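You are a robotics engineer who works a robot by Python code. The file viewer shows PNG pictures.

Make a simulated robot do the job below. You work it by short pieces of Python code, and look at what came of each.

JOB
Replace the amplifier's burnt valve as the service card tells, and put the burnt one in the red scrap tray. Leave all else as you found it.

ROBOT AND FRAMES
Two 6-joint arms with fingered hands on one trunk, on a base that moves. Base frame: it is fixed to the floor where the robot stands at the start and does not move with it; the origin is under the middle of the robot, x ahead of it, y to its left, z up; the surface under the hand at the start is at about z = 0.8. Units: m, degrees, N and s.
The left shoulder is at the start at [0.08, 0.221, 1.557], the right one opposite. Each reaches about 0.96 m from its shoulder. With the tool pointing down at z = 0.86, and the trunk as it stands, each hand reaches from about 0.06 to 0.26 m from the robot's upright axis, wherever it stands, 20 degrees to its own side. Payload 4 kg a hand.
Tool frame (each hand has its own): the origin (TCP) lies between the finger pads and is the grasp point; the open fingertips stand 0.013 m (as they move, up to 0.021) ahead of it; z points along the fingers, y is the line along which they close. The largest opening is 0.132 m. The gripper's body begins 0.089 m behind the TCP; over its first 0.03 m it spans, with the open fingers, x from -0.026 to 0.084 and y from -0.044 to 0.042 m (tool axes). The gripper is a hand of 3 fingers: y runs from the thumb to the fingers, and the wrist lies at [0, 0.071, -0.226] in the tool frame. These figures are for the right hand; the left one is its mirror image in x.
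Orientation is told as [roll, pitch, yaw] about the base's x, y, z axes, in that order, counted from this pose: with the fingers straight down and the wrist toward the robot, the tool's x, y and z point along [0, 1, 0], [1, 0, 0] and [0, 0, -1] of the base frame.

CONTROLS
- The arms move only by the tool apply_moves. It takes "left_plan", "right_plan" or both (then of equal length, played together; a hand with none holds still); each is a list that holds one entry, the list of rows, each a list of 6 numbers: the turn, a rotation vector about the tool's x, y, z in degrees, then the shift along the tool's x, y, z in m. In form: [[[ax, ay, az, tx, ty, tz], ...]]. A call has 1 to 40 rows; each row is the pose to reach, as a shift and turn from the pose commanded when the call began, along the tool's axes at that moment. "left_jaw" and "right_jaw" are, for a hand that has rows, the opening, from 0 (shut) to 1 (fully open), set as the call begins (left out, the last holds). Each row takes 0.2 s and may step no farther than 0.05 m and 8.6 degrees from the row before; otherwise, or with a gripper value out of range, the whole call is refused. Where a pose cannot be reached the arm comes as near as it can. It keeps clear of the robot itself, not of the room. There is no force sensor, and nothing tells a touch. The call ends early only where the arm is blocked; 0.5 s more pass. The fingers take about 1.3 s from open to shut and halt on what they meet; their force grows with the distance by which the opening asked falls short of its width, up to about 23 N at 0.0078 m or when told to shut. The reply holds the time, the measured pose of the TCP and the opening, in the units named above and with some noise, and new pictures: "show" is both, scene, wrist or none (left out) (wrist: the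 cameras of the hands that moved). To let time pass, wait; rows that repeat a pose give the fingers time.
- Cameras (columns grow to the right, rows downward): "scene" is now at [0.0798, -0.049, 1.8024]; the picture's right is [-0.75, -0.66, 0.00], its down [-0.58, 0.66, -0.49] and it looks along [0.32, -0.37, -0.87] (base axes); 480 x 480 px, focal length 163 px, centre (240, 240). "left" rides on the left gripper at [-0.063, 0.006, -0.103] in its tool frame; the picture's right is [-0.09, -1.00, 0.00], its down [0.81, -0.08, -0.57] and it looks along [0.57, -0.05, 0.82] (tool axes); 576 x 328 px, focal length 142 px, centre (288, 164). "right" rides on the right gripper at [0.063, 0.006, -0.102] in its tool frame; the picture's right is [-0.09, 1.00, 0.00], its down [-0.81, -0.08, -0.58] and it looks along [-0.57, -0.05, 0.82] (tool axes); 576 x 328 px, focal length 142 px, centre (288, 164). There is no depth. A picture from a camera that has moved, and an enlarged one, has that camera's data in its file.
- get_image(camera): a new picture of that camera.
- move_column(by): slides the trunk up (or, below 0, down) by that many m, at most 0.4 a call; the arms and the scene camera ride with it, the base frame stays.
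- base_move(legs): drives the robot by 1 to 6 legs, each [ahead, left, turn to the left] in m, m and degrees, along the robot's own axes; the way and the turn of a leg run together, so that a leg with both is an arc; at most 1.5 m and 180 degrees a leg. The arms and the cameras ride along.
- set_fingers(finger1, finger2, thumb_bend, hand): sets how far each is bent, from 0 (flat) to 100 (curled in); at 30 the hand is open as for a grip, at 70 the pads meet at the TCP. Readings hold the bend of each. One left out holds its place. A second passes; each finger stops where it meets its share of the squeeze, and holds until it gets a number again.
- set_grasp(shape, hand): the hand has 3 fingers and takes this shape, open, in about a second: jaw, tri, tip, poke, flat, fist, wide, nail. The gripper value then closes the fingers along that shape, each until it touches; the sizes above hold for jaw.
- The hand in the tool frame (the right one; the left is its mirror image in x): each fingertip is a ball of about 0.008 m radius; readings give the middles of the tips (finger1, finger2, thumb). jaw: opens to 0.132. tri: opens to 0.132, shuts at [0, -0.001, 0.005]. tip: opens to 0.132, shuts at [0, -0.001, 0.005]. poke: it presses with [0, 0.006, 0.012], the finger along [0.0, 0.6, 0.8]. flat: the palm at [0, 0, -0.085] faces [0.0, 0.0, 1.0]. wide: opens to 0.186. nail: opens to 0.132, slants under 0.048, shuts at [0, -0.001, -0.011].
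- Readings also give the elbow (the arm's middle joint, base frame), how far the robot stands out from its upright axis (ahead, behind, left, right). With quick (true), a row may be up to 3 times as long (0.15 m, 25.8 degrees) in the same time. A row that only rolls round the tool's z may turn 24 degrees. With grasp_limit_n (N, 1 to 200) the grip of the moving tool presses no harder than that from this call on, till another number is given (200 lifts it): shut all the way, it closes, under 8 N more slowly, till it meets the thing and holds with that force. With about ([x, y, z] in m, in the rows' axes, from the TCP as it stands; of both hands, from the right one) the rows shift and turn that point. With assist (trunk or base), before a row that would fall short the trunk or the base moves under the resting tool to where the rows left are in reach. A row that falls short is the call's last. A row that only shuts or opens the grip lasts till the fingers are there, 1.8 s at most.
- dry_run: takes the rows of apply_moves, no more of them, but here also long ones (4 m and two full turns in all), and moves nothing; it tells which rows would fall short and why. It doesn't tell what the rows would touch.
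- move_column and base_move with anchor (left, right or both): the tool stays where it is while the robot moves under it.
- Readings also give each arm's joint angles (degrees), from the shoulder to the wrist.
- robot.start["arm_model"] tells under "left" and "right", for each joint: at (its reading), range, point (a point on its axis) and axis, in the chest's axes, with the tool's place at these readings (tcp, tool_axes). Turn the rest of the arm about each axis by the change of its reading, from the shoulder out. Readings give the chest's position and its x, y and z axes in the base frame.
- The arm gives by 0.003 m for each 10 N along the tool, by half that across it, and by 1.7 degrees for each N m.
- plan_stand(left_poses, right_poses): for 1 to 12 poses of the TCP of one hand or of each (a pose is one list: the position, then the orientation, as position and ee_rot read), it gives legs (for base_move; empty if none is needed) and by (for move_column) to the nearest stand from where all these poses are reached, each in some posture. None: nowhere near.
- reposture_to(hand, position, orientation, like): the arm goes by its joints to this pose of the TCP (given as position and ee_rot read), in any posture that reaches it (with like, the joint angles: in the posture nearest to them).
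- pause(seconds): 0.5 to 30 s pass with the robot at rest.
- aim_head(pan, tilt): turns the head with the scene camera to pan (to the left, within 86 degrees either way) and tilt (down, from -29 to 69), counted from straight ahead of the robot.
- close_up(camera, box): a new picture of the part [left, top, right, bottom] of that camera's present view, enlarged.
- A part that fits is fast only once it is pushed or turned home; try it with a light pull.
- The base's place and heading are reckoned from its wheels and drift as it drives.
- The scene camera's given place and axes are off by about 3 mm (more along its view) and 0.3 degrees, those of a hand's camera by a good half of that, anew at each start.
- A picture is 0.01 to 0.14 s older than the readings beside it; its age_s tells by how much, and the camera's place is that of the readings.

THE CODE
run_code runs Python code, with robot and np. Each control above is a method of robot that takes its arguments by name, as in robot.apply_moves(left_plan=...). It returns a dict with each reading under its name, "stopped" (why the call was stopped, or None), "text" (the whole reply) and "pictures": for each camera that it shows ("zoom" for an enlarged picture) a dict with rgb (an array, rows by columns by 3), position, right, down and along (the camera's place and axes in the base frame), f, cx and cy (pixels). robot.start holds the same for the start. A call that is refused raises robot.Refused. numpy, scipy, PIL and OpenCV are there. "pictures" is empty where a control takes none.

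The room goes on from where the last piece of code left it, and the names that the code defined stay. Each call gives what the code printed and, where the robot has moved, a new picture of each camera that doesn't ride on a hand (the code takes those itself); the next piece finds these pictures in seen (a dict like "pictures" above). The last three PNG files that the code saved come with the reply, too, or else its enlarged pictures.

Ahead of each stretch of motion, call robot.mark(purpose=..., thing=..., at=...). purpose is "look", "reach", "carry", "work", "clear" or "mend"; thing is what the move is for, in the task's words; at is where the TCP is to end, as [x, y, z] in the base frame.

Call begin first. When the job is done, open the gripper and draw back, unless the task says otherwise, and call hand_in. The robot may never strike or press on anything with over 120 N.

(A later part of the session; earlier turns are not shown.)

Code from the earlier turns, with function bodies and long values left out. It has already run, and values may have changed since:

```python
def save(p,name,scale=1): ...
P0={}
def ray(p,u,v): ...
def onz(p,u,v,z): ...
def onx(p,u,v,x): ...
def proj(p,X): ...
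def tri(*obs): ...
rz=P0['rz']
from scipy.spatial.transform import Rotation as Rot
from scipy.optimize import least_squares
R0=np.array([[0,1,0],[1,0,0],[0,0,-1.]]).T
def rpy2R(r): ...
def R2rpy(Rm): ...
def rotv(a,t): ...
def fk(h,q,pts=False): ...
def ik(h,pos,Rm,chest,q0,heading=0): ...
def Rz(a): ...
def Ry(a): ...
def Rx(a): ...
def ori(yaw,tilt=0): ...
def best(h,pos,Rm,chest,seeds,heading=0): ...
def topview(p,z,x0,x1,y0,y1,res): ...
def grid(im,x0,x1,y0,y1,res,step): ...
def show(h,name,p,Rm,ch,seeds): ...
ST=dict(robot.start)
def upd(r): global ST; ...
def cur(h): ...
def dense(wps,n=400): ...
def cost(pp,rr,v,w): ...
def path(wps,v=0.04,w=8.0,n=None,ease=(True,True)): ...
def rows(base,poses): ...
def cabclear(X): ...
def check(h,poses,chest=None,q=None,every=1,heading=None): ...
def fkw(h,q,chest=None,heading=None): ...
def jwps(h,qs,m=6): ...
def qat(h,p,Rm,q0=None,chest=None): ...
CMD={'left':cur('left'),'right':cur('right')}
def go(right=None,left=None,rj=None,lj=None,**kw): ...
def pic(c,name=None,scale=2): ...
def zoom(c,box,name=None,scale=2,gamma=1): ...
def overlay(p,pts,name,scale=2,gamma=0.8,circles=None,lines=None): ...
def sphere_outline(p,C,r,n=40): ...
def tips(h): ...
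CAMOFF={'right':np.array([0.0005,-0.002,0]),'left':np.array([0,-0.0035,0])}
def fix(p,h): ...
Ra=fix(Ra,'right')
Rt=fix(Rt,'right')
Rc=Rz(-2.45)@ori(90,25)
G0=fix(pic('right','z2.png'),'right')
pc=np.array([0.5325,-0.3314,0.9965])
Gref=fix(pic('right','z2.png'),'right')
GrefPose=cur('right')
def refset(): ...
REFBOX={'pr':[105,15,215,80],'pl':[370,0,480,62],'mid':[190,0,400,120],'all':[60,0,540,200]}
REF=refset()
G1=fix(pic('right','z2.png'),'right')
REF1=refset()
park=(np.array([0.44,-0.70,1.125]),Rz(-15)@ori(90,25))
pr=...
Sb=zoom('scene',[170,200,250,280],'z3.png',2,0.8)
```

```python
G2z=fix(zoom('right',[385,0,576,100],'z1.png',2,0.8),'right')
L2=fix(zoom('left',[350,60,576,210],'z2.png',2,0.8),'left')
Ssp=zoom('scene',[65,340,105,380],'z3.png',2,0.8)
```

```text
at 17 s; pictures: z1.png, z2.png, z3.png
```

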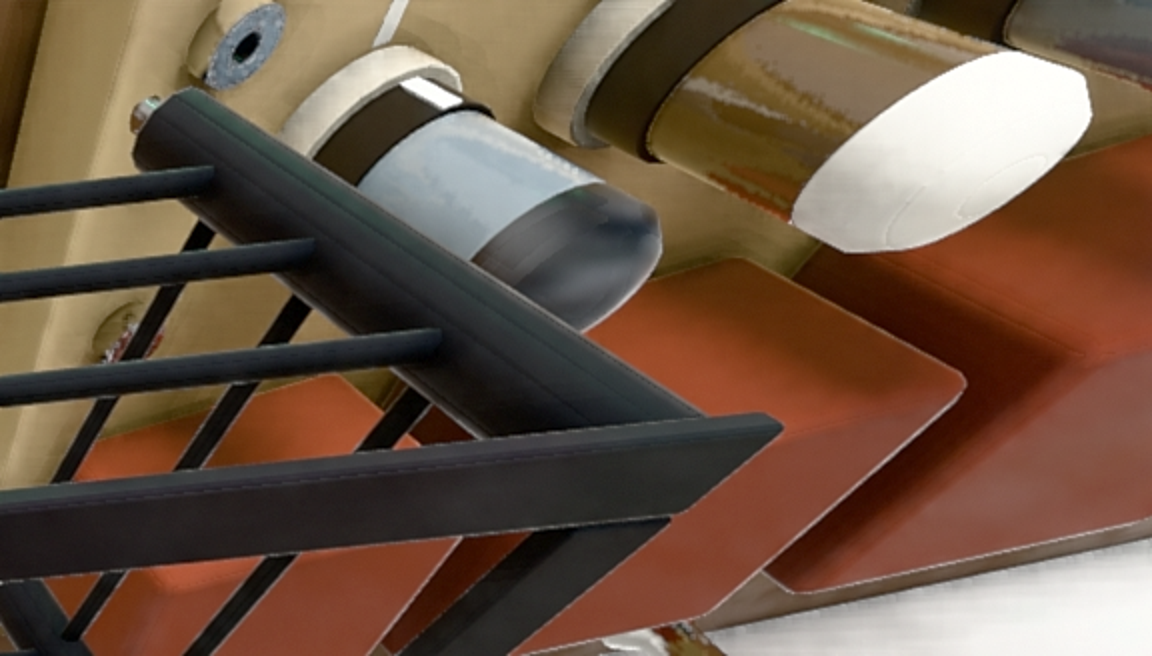

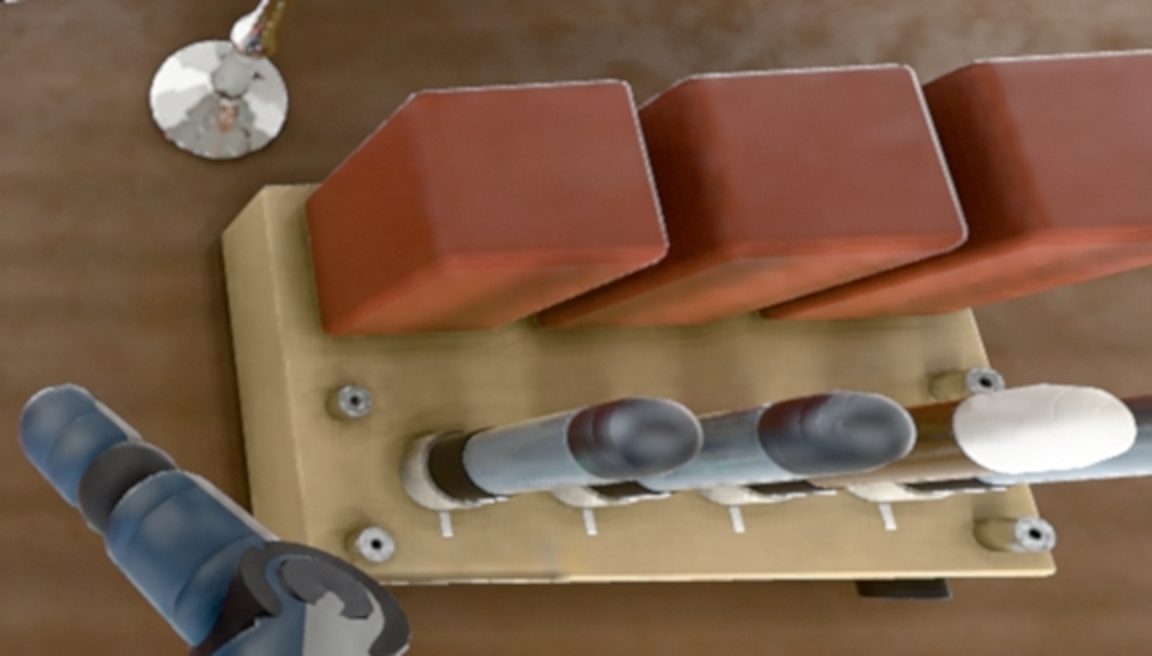

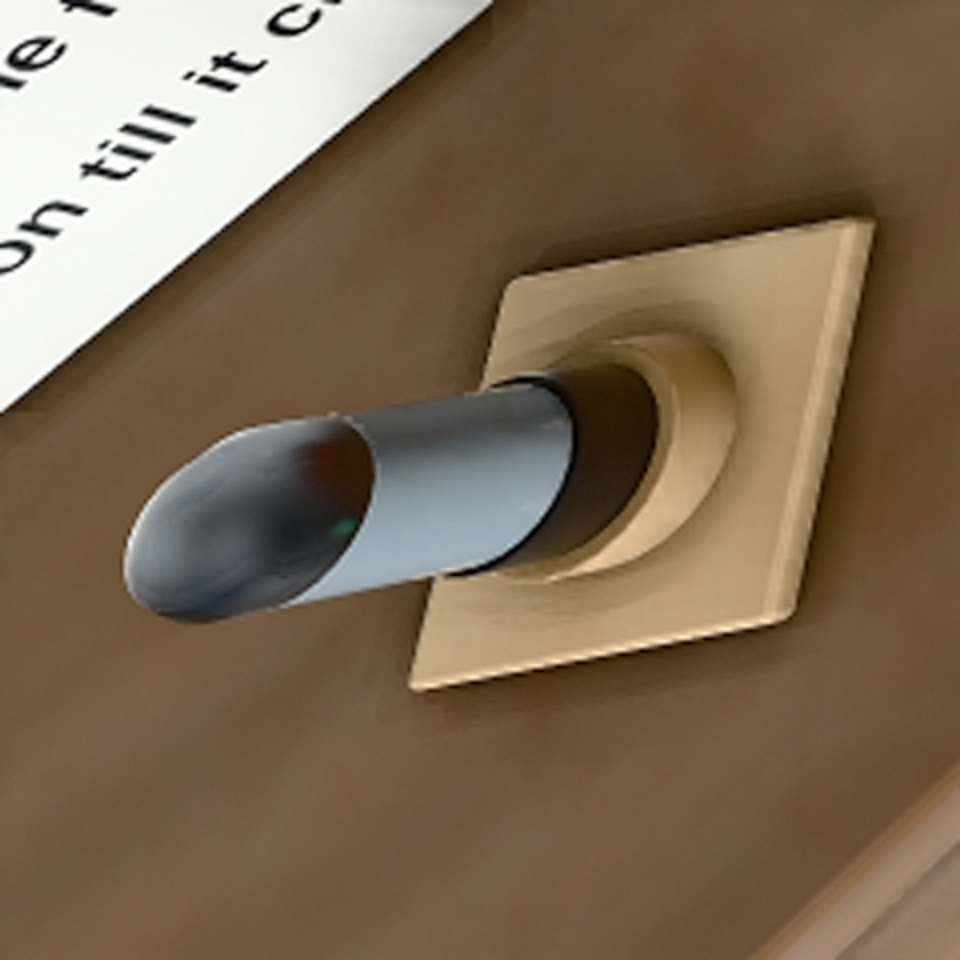

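```python
def adj(p,c):
    # c: shift (m) and turn (rad) in the camera's own axes
    M=np.array([p['right'],p['down'],p['along']]).T
    u,s,vt=np.linalg.svd(M);M=u@vt
    q=dict(p);q['position']=np.array(p['position'])+M@c[:3];M2=M@Rot.from_rotvec(c[3:6]).as_matrix()
    q['right'],q['down'],q['along']=M2.T;return q
# amp frame: origin at middle of the four collars, on the chassis top; a (ahead), b (left)
names=['x','y','z','yaw','ha','hb','hz','ma','pitch','fa','wb','ra','h','va','vz']
x0=[0.535,-0.332,0.853,-2.4,0.037,0.146,0.01,-0.035,0.066,-0.058,0.17,0.17,0.045,0.0,0.108]
def ampP(v):
    x,y,z,yaw,ha,hb,hz,ma,pi,fa,wb,ra,h,va,vz=v[:15]
    d={'hFL':(-ha,hb,hz),'hFR':(-ha,-hb,hz),'hRL':(ha,hb,hz),'hRR':(ha,-hb,hz),'tFL':(fa,wb,0),'tFR':(fa,-wb,0),'tRL':(ra,wb,0),'bFL':(fa,wb,-h),'bFR':(fa,-wb,-h),'bRL':(ra,wb,-h),'v3':(va,-0.5*pi,vz)}
    for i in range(4): d['m%d'%(i+1)]=(ma,(1.5-i)*pi,0)
    return d
def ampW(v): return {k:np.array(v[:3])+Rz(v[3])@np.array(a) for k,a in ampP(v).items()}
def unfix(p,Rtool,h):
    p=dict(p);p['position']=np.array(p['position'])-Rtool@CAMOFF[h];return p
rzf=dict(rz);rzf['position']=np.array(rz['position'])+R0@CAMOFF['right']
OBS=[('S',Sb,2,{'hFL':(376,715),'hRL':(286,627),'hFR':(773,365),'m1':(440,663),'m2':(537,578),'m3':(629,497),'m4':(716,419),'tFR':(829,368),'tFL':(368,777),'tRL':(109,520),'bFL':(388,813),'bFR':(829,414)}),
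('R',REF1['pr'],2,{'hFR':(600,292),'m4':(989,252),'tFR':(320,74)}),
('R',REF1['pl'],2,{'hFL':(389,148)}),
('R',G1,2,{'m1':(727,40),'m2':(614,53),'m3':(507,66),'m4':(402,79)}),
('R',REF['pr'],2,{'m4':(912,360),'tFR':(167,177)}),
('R',G2z,2,{'hFR':(247,46),'v3':(1003,182)}),
('R',Ra,2.5,{'m1':(991,56),'m2':(787,77),'m3':(588,97),'m4':(393,118),'tFR':(149,46)}),
('R',Rt,2,{'v3':(315,238)}),
('R',rzf,2,{'m1':(424,276),'tFL':(338,162),'bFL':(372,97),'bRL':(838,77)}),
('L',L2,2,{'hFL':(376,544),'hRL':(354,401),'hFR':(1035,534),'hRR':(985,382),'m1':(447,536),'m2':(592,534),'m3':(740,532),'m4':(890,529),'tFR':(1056,574),'tRL':(263,185),'bRL':(222,236)})]
def res(v):
    W=ampW(v);out=[];C={'S':v[15:21],'R':v[21:27],'L':v[27:33]}
    for j,(c,p,s,o) in enumerate(OBS):
        e=v[33+6*j:39+6*j];q=adj(p,C[c]+e)
        for k_,uv in o.items():
            D=(W[k_]-q['position'])@q['along']
            out+=list((proj(q,W[k_])-np.array(uv)/s)/q['f']*D/(0.0005 if k_[0] in 'hm' else 0.001))
        out+=list(e[:3]/0.0005)+list(e[3:]/0.002)
    out+=list(C['S'][:3]/0.004)+list(C['S'][3:]/0.005)
    for c in 'RL': out+=list(C[c][:3]/np.array([0.0006,0.0012,0.002]))+list(C[c][3:]/0.003)
    return np.array(out)
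f=least_squares(res,np.r_[x0,np.zeros(18+6*len(OBS))],x_scale=0.001)
AMP=f.x[:15].copy();print(dict(zip(names,AMP.round(4))));print('cams',f.x[15:33].reshape(3,6),'rms',np.sqrt(np.mean(f.fun**2)),np.abs(f.fun).max())
CAM={'scene':f.x[15:21].copy(),'right':f.x[21:27].copy(),'left':f.x[27:33].copy()}
AW=ampW(AMP)
for k_ in AW: print(k_,AW[k_])
```

```text
{'x': np.float64(0.5322), 'y': np.float64(-0.3319), 'z': np.float64(0.8608), 'yaw': np.float64(-2.3213), 'ha': np.float64(0.036), 'hb': np.float64(0.1448), 'hz': np.float64(0.0119), 'ma': np.float64(-0.0322), 'pitch': np.float64(0.0679), 'fa': np.float64(-0.0542), 'wb': np.float64(0.1686), 'ra': np.float64(0.1631), 'h': np.float64(0.0513), 'va': np.float64(-0.0002), 'vz': np.float64(0.1049)}
cams [[ 0.0014  0.0017  0.0013 -0.002   0.0016  0.0031]
 [ 0.0007  0.0005 -0.0006  0.0002  0.0029  0.0003]
 [-0.0002 -0.0005 -0.0008  0.0009  0.0024 -0.0013]] rms 0.4961766194058385 1.4121881972779022
hFL [ 0.5021 -0.1857  0.8727]
hFR [ 0.4904 -0.4751  0.8727]
hRL [ 0.574  -0.1886  0.8727]
hRR [ 0.5622 -0.478   0.8727]
tFL [ 0.4849 -0.1612  0.8608]
tFR [ 0.4712 -0.4981  0.8608]
tRL [ 0.7019 -0.17    0.8608]
bFL [ 0.4849 -0.1612  0.8095]
bFR [ 0.4712 -0.4981  0.8095]
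bRL [ 0.7019 -0.17    0.8095]
v3 [ 0.5306 -0.3658  0.9657]
m1 [ 0.5041 -0.2288  0.8608]
m2 [ 0.5014 -0.2967  0.8608]
m3 [ 0.4986 -0.3645  0.8608]
m4 [ 0.4959 -0.4323  0.8608]
at 17 s; pictures: none, as the robot has not moved
```

```python
def totool(p,pose):
    t,Rm=pose;q=dict(p);q['position']=Rm.T@(np.array(p['position'])-t)
    for k_ in ['right','down','along']: q[k_]=Rm.T@np.array(p[k_])
    return q
def cam(c,box=None,name=None,scale=2,gamma=0.8):
    p=zoom(c,box,name,scale,gamma) if box is not None else pic(c,name,scale)
    if c!='scene': p=fix(p,c)
    return adj(p,CAM[c])
Lt=totool(cam('left',None,'z1.png'),cur('left'))
print(Lt['position'])
for x in [-0.021,-0.024]:
    print('L distal',onx(Lt,433/2,275/2,x),'knuckle',onx(Lt,358/2,328/2,x))
print('thumb',onx(Lt,775/2,392/2,-0.01),onx(Lt,685/2,338/2,-0.005))
Rtt=totool(Gref,GrefPose);print('R shut',onx(Rtt,652/2,270/2,0.022),onx(Rtt,735/2,313/2,0.024))
Rtt=totool(G0,GrefPose);print('R .047',onx(Rtt,703/2,270/2,0.022),onx(Rtt,785/2,318/2,0.024))
sp=adj(Ssp,CAM['scene']);lz2=dict(P0['lz2']);lz2['position']=np.array(lz2['position'])+R0@CAMOFF['left'];lz2=adj(lz2,CAM['left'])
print('stand',tri((sp,875/2,220/2),(lz2,848/3,63/3)),tri((sp,508/2,277/2),(lz2,580/3,250/3)),tri((sp,768/2,618/2),(lz2,1093/3,250/3)))
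print('spare top',tri((sp,175/2,570/2),(lz2,860/3,875/3)))
print([onz(sp,u/2,v/2,0.816) for u,v in [(850,218),(508,277),(410,690),(768,620)]])
```

```text
[-0.0632  0.0038 -0.1029]
L distal [-0.021   0.0454 -0.0191] knuckle [-0.021   0.0503 -0.0492]
L distal [-0.024   0.0424 -0.0251] knuckle [-0.024  0.047 -0.053]
thumb [-0.01   -0.0556 -0.0498] [-0.005  -0.0416 -0.0206]
R shut [ 0.022   0.0255 -0.0169] [ 0.024   0.0374 -0.0477]
R .047 [ 0.022   0.0404 -0.0245] [ 0.024   0.0465 -0.0558]
stand (array([0.5541, 0.47  , 0.8039]), [0.0001, 0.0001]) (array([0.5986, 0.5213, 0.8103]), [0.0008, 0.0008]) (array([0.5028, 0.5139, 0.809 ]), [0.0002, 0.0002])
spare top (array([0.5496, 0.5258, 0.9078]), [0.0003, 0.0003])
[array([0.5527, 0.467 , 0.816 ]), array([0.5964, 0.5186, 0.816 ]), array([0.5427, 0.5625, 0.816 ]), array([0.4997, 0.5103, 0.816 ])]
at 17 s; pictures: z1.png
```

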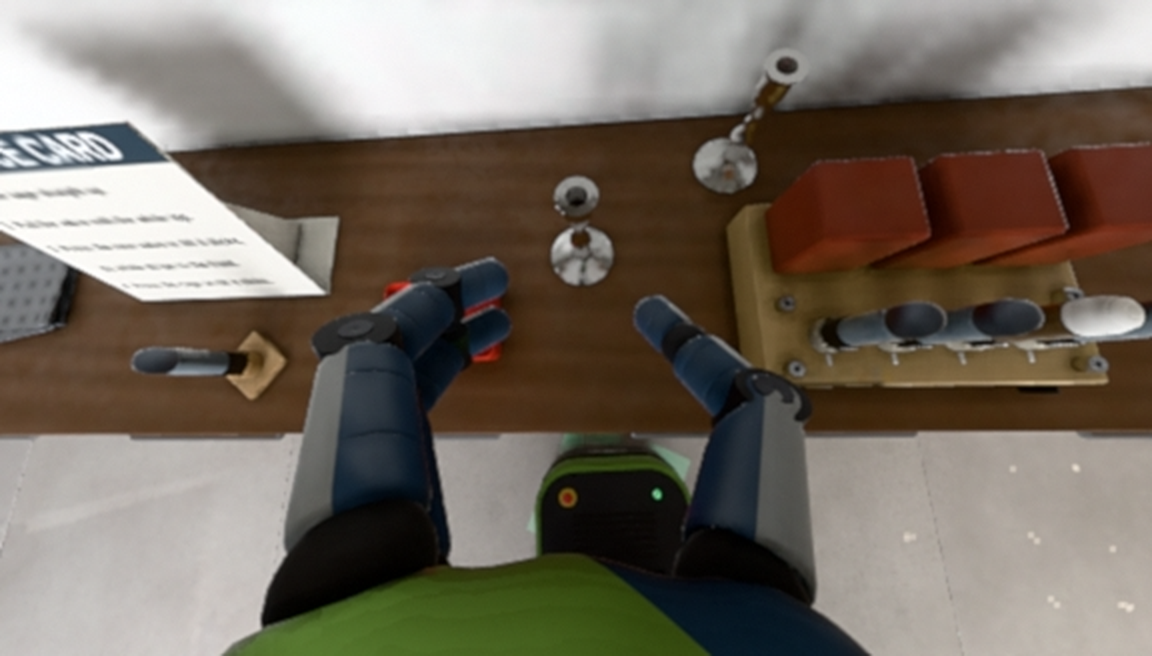

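```python
def tcp_for(tipmid,Rm): return np.array(tipmid)-Rm@np.array([0,-0.0005,0.0045])
dz=0.115;ch=np.array(ST['chest position'])-[0,0,dz]
for tilt,az_ in [(50,-2.3),(42,-2.3),(42,-10)]:
    Rp=Rz(az_)@ori(90,tilt);pp_=tcp_for([0.5306,-0.3658,0.938],Rp)
    st=(CMD['left'][0]-[0,0,dz],CMD['left'][1])
    pre=pp_+[-0.05,0,0.035]
    pl=path([st,([0.47,-0.12,1.0],Rz(az_/2)@ori(85,tilt)),([0.455,-0.30,0.99],Rp),(pre,Rp),(pp_,Rp)])
    print(tilt,az_);q=check('left',pl,chest=ch,every=4)
    d=robot.dry_run(left_plan=[rows(CMD['left'],[(p+[0,0,dz],Rm) for p,Rm in pl])]);print(d['text'].split('\n')[0])
```

```text
50 -2.3
0 [0.527 0.026 0.961] [-22.  -9.   0. 115.  28. -62.  83.] err 0.000 marg 32 wrist [0.3745 0.0964 1.128 ] cab 0.227
4 [ 0.473 -0.102  0.999] [-47.  -5.   0. 116.   4. -54. 112.] err 0.000 marg 31 wrist [ 0.3073 -0.029   1.151 ] cab 0.273
8 [ 0.456 -0.253  0.994] [-62.  11.   0.  96. -14. -48. 133.] err 0.000 marg 39 wrist [ 0.287  -0.1761  1.1404] cab 0.270
12 [ 0.499 -0.365  0.961] [-64.  30.   0.  61. -22. -33. 144.] err 0.000 marg 28 wrist [ 0.3294 -0.2875  1.1055] cab 0.254
14 [ 0.527 -0.365  0.941] [-61.  33.   0.  52. -22. -27. 144.] err 0.000 marg 28 wrist [ 0.3572 -0.2876  1.0858] cab 0.247
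every row is in reach
42 -2.3
0 [0.527 0.026 0.961] [-22.  -8.   0. 115.  28. -63.  84.] err 0.000 marg 32 wrist [0.3766 0.0963 1.1299] cab 0.224
4 [ 0.473 -0.102  0.999] [-45.  -2.   0. 116.   9. -62. 112.] err 0.000 marg 31 wrist [ 0.3274 -0.0295  1.1707] cab 0.247
8 [ 0.456 -0.253  0.994] [-60.  13.   0.  96.  -6. -55. 132.] err 0.000 marg 40 wrist [ 0.309  -0.1769  1.1629] cab 0.239
12 [ 0.5   -0.365  0.961] [-62.  32.   0.  62. -10. -39. 138.] err 0.000 marg 34 wrist [ 0.3517 -0.2885  1.1287] cab 0.222
14 [ 0.528 -0.365  0.941] [-59.  35.   0.  53.  -8. -33. 136.] err 0.000 marg 36 wrist [ 0.3795 -0.2885  1.1089] cab 0.216
every row is in reach
42 -10
0 [0.527 0.026 0.961] [-22.  -8.   0. 115.  28. -63.  83.] err 0.000 marg 32 wrist [0.377  0.0972 1.1299] cab 0.224
4 [ 0.473 -0.102  0.999] [-43.  -3.   0. 117.  13. -63. 107.] err 0.000 marg 30 wrist [ 0.3321 -0.0208  1.1707] cab 0.243
8 [ 0.456 -0.253  0.994] [-57.  12.   0.  98.   3. -55. 121.] err 0.000 marg 49 wrist [ 0.3189 -0.1601  1.163 ] cab 0.232
12 [ 0.5   -0.365  0.961] [-60.  30.   0.  65.   2. -40. 123.] err 0.000 marg 47 wrist [ 0.3635 -0.2689  1.1287] cab 0.213
14 [ 0.528 -0.365  0.941] [-57.  33.   0.  57.   6. -35. 118.] err 0.000 marg 50 wrist [ 0.3912 -0.2689  1.1089] cab 0.207
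every row is in reach
at 17 s; pictures: scene
```

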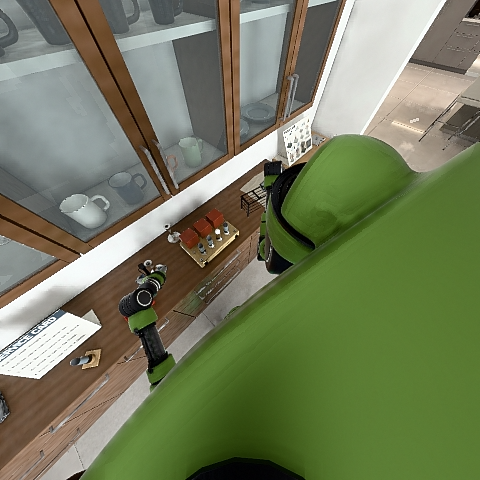

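```python
Rp=Rz(-2.3)@ori(90,48);pp_=tcp_for([0.5306,-0.3658,0.938],Rp);pre=pp_+[-0.045,0.0018,0.03]
robot.mark(purpose='reach',thing='burnt valve',at=pre.tolist())
r=upd(robot.move_column(by=-0.10))
CMD={'left':cur('left'),'right':cur('right')}
pl=path([CMD['left'],([0.47,-0.12,1.0],Rz(-1)@ori(85,47)),([0.455,-0.30,0.99],Rp),(pre,Rp)])
check('left',pl,every=4)
d=robot.dry_run(left_plan=[rows(CMD['left'],pl)]);print(d['text'].split('\n')[0])
if 'every row' in d['text']:
    r=go(left=pl,lj=0.335)
    L3=cam('left',None,'z1.png');L3z=cam('left',[208,90,368,200],'z2.png')
    overlay(L3,[AW[k_] for k_ in AW],'z1.png')
```

```text
t 18.6 stopped None base [-0.0014, -0.0002, -0.2] chest [0.0024, -0.0026, 1.4593]
  left [0.5325, 0.0358, 0.9726] [-44.5, -7.3, 83.0] gap 0.0544 q [-20.6, -8.5, 0.0, 114.8, 28.7, -62.9, 81.1]
  right [0.4391, -0.7019, 1.0262] [-25.1, 0.1, 75.2] gap 0.0138 q [53.8, 18.3, 0.0, 97.9, -18.0, -73.4, -121.2]
0 [0.524 0.021 0.977] [-23.  -9.   0. 115.  27. -62.  84.] err 0.000 marg 32 wrist [0.3724 0.0903 1.1445] cab 0.220
4 [ 0.471 -0.113  1.   ] [-48.  -4.   0. 113.   4. -54. 113.] err 0.000 marg 34 wrist [ 0.3118 -0.0402  1.1587] cab 0.265
8 [ 0.456 -0.265  0.993] [-62.  12.   0.  91. -13. -46. 135.] err 0.000 marg 37 wrist [ 0.292  -0.1888  1.1457] cab 0.262
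12 [ 0.482 -0.363  0.971] [-64.  29.   0.  63. -21. -35. 145.] err 0.000 marg 27 wrist [ 0.3175 -0.286   1.1219] cab 0.253
every row is in reach
t 21.7 stopped None base [-0.0014, -0.0002, -0.2] chest [0.0019, -0.0039, 1.4596]
  left [0.483, -0.3613, 0.9724] [-48.2, 0.0, 87.9] gap 0.0453 q [-64.9, 28.3, 0.0, 64.2, -21.4, -35.8, 144.9]
  right [0.438, -0.7012, 1.026] [-25.1, 0.1, 75.2] gap 0.0138 q [53.7, 18.1, 0.0, 98.1, -18.1, -73.5, -121.1]
   left off mm [0.7 2.1 1.4] deg [-0.01 -0.2   0.2 ]
at 22 s; pictures: scene, z2.png, z1.png
```

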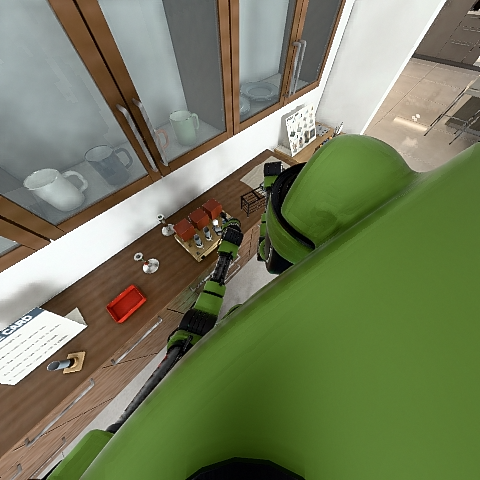

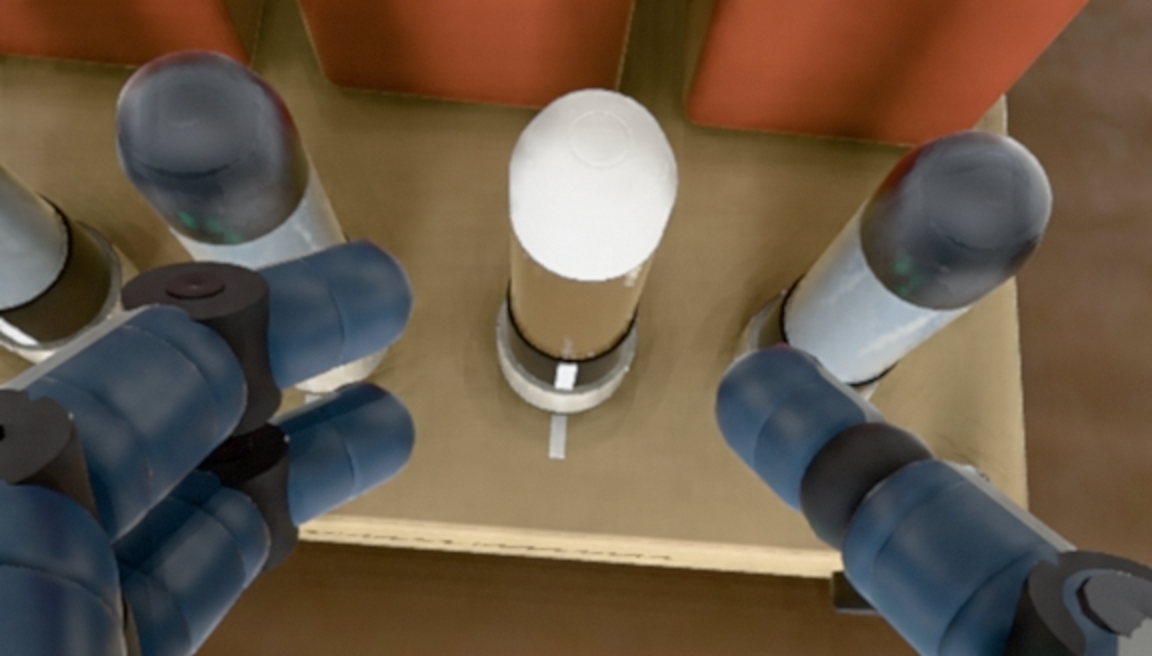

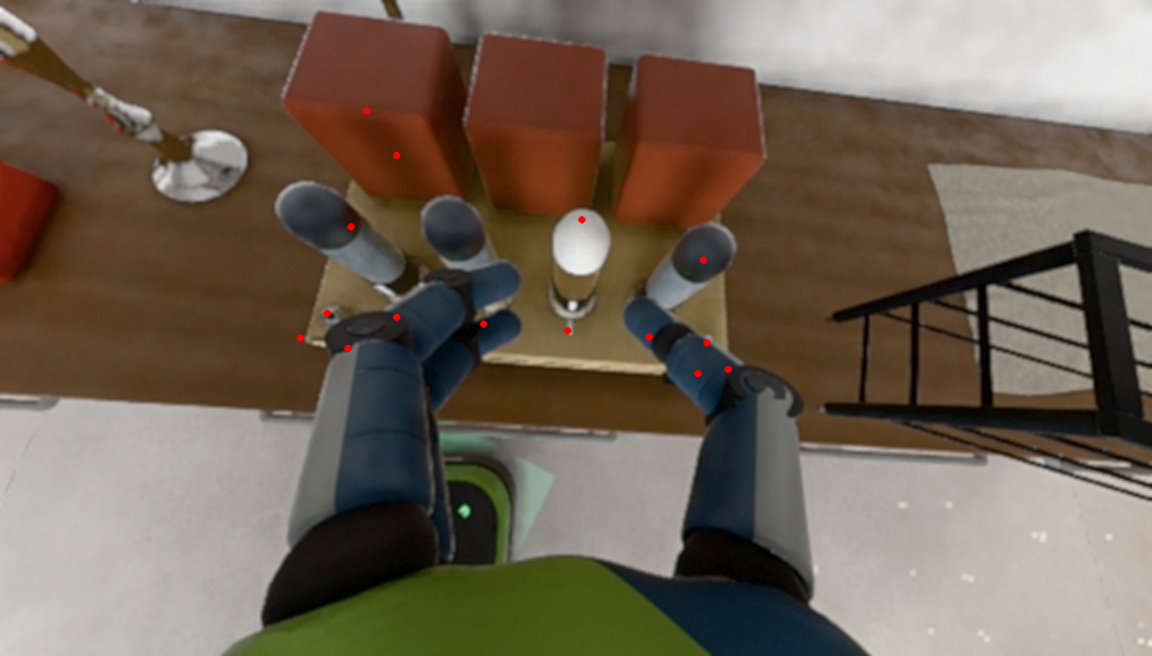

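```python
vt=onz(L3z,601/2,137/2,0.9657);m3=onz(L3z,556/2,458/2,0.8608);print(vt,m3,m3+Rz(-2.3)@[0.0322,0,0])
print('rim front',onz(L3z,562/2,393/2,0.873),'rim sides',onz(L3z,497/2,325/2,0.873),onz(L3z,638/2,335/2,0.873))
print('cap front',onz(L3z,586/2,280/2,0.945),'sides',onz(L3z,509/2,195/2,0.95),onz(L3z,678/2,185/2,0.95))
off=cur('left')[0]-CMD['left'][0]
ax=(vt+m3+Rz(-2.3)@[0.0322,0,0])/2
pp_=tcp_for([ax[0],ax[1],0.938],Rp)-off
print(ax,pp_)
robot.mark(purpose='reach',thing='burnt valve',at=pp_.tolist())
r=go(left=path([CMD['left'],(pp_+[-0.018,0.0007,0.009],Rp),(pp_,Rp)],v=0.016))
L4z=cam('left',[208,90,368,200],'z2.png')
```

```text
[ 0.5274 -0.367   0.9657] [ 0.4963 -0.3658  0.8608] [ 0.5284 -0.3671  0.8608]
rim front [ 0.5113 -0.3664  0.873 ] rim sides [ 0.5294 -0.3484  0.873 ] [ 0.5285 -0.3864  0.873 ]
cap front [ 0.5116 -0.3667  0.945 ] sides [ 0.5248 -0.3522  0.95  ] [ 0.5288 -0.3827  0.95  ]
[ 0.5279 -0.3671  0.9133] [ 0.5239 -0.3685  0.9396]
t 24.1 stopped None base [-0.0014, -0.0002, -0.2] chest [0.0022, -0.0041, 1.4596]
  left [0.5237, -0.3673, 0.9415] [-48.2, 0.0, 87.8] gap 0.0453 q [-61.4, 34.2, 0.0, 49.1, -21.5, -25.9, 145.0]
  right [0.4381, -0.7014, 1.0257] [-25.1, 0.1, 75.2] gap 0.0139 q [53.7, 18.1, 0.0, 98.1, -18.0, -73.4, -121.1]
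   left off mm [-0.2  1.2  1.9] deg [-0.01 -0.2   0.1 ]
at 24 s; pictures: scene, z2.png
```

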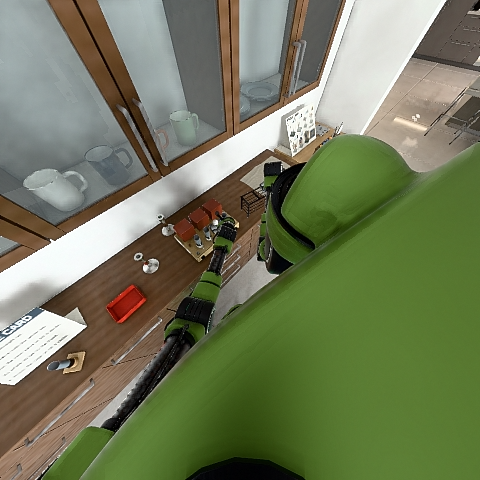

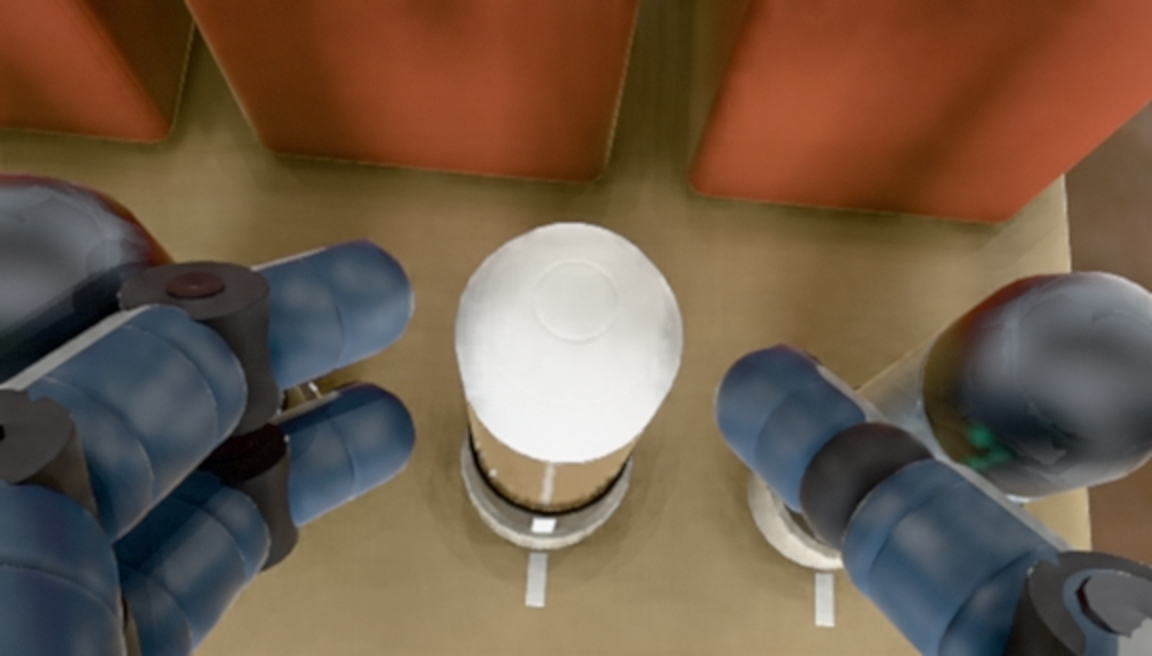

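```python
print(tri((L3z,601/2,137/2),(L4z,575/2,300/2)),tri((L3z,556/2,458/2),(L4z,535/2,606/2)))
print(onz(L4z,575/2,300/2,0.9657),onz(L4z,535/2,606/2,0.8608)+Rz(-2.3)@[0.0322,0,0]);print(tips('left'))
```

```text
(array([ 0.5297, -0.3677,  0.9621]), [0.0003, 0.0003]) (array([ 0.4969, -0.3664,  0.8575]), [0.0004, 0.0004])
[ 0.5281 -0.3677  0.9657] [ 0.5289 -0.368   0.8608]
[array([ 0.5362, -0.3377,  0.9479]), array([ 0.5202, -0.3376,  0.9288]), array([ 0.5253, -0.3982,  0.9388])]
at 24 s; pictures: none, as the robot has not moved
```

```python
pp_=pp_+[0.0014,0,0]
robot.mark(purpose='work',thing='burnt valve',at=(pp_+[0,0,0.035]).tolist())
r=go(left=[(pp_,Rp)],lj=0.0)
print(ST['left_fingertips'])
L5z=cam('left',[208,90,368,200],'z1.png');PullPose=cur('left')
if 0.02<ST['left_finger_gap']<0.035:
    r=go(left=[(pp_+[0,0,h],Rp) for h in [0.002,0.005,0.008,0.012,0.017,0.023,0.03,0.035]])
    L6z=cam('left',[208,90,368,200],'z2.png')
    Sc=cam('scene',[195,210,245,260],'z3.png')
```

```text
t 24.9 stopped None base [-0.0014, -0.0002, -0.2] chest [0.0022, -0.0041, 1.4596]
  left [0.5256, -0.3656, 0.9403] [-48.2, 0.1, 87.9] gap 0.0295 q [-61.2, 34.3, 0.0, 49.1, -21.2, -25.9, 144.7]
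  right [0.4382, -0.7014, 1.0258] [-25.1, 0.1, 75.2] gap 0.0139 q [53.7, 18.1, 0.0, 98.1, -18.0, -73.4, -121.1]
   left off mm [0.3 2.9 0.7] deg [-0.11 -0.2   0.2 ]
[[-0.0121, 0.0209, 0.0049], [0.0118, 0.0215, 0.0053], [0.0006, -0.024, 0.0042]]
t 27.2 stopped None base [-0.0014, -0.0002, -0.2] chest [0.0024, -0.0043, 1.4596]
  left [0.526, -0.3651, 0.9767] [-48.2, -0.1, 87.6] gap 0.0258 q [-61.2, 32.9, 0.0, 57.3, -17.1, -32.3, 140.0]
  right [0.4383, -0.7016, 1.0255] [-25.1, 0.1, 75.2] gap 0.0141 q [53.7, 18.1, 0.0, 98.1, -18.0, -73.4, -121.1]
   left off mm [0.7 3.4 2.1] deg [ 0.09 -0.2  -0.1 ]
at 27 s; pictures: scene, z1.png, z2.png, z3.png
```

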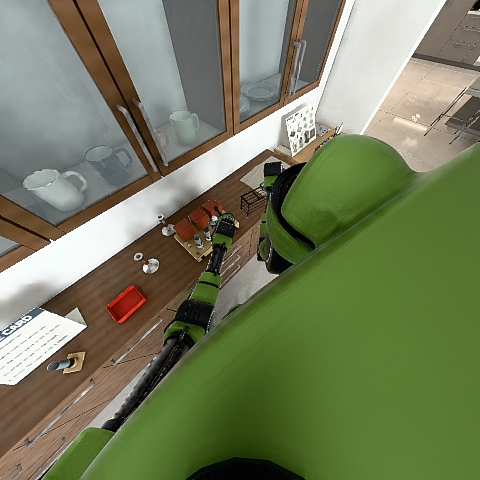

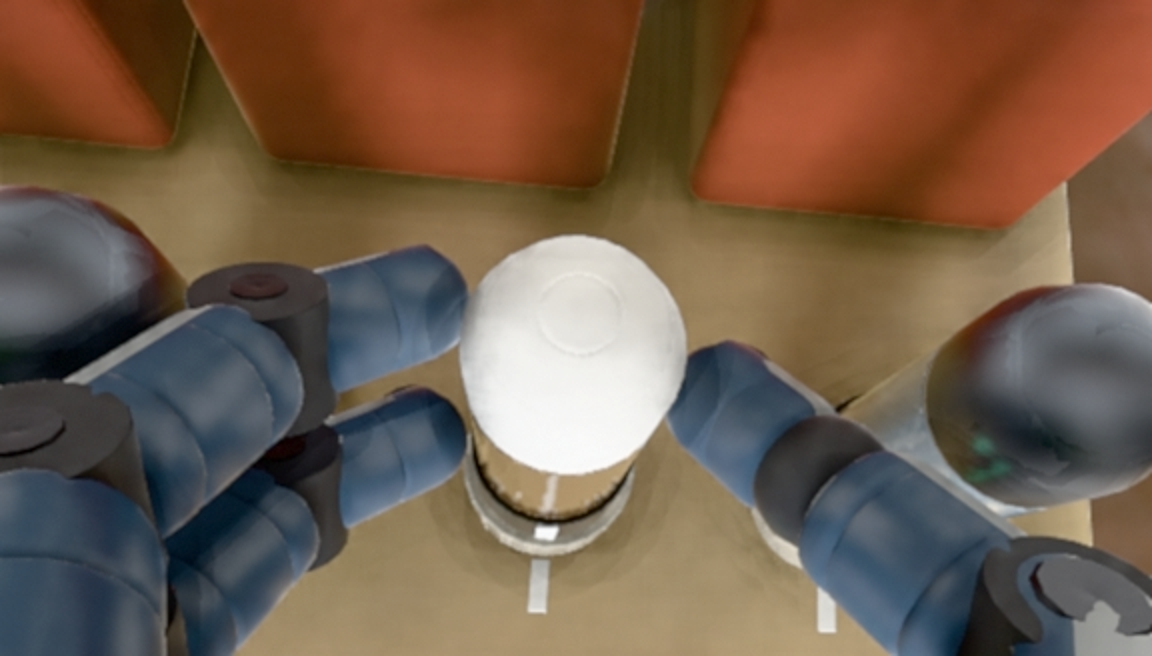

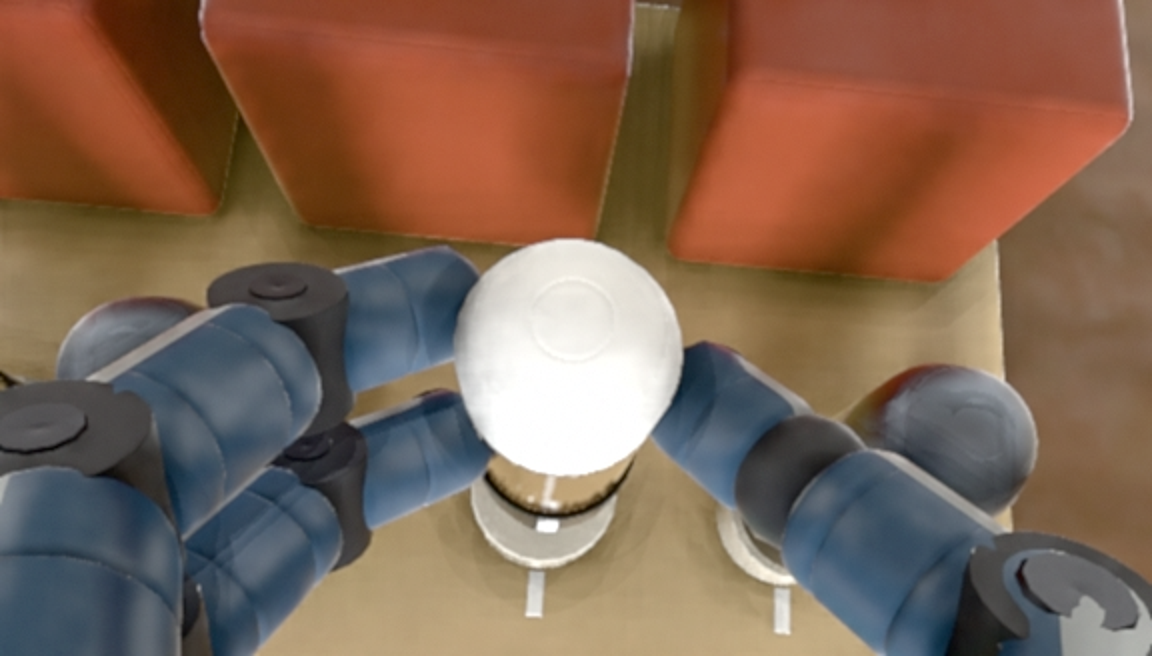

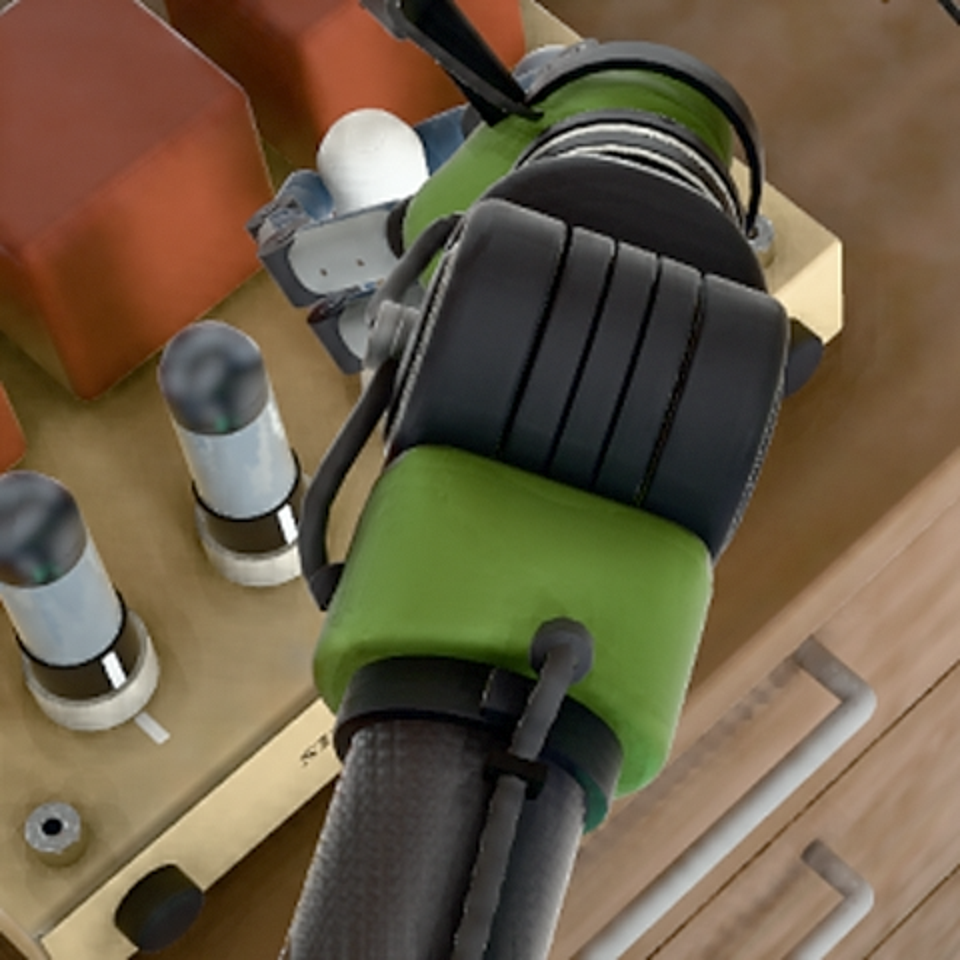

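```python
St=cam('scene',[100,275,155,330],'z3.png')
w1=(pp_+[-0.06,0.012,0.05],Rp)
robot.mark(purpose='carry',thing='burnt valve',at=[0.59,0.258,0.835])
r=go(left=path([CMD['left'],(pp_+[-0.02,0.001,0.046],Rp),w1],v=0.025))
L7z=cam('left',[248,95,358,165],'z1.png');L7=cam('left',None,'z2.png')
```

```text
t 28.6 stopped None base [-0.0014, -0.0002, -0.2] chest [0.0022, -0.0042, 1.4596]
  left [0.4663, -0.3555, 0.9909] [-48.2, 0.0, 87.6] gap 0.0258 q [-66.1, 25.7, 0.0, 71.6, -20.7, -40.5, 144.0]
  right [0.4385, -0.7016, 1.0255] [-25.1, 0.1, 75.2] gap 0.0141 q [53.7, 18.2, 0.0, 98.0, -18.1, -73.4, -121.1]
   left off mm [1.  1.  1.3] deg [-0.01 -0.2  -0.1 ]
at 29 s; pictures: scene, z3.png, z1.png, z2.png
```

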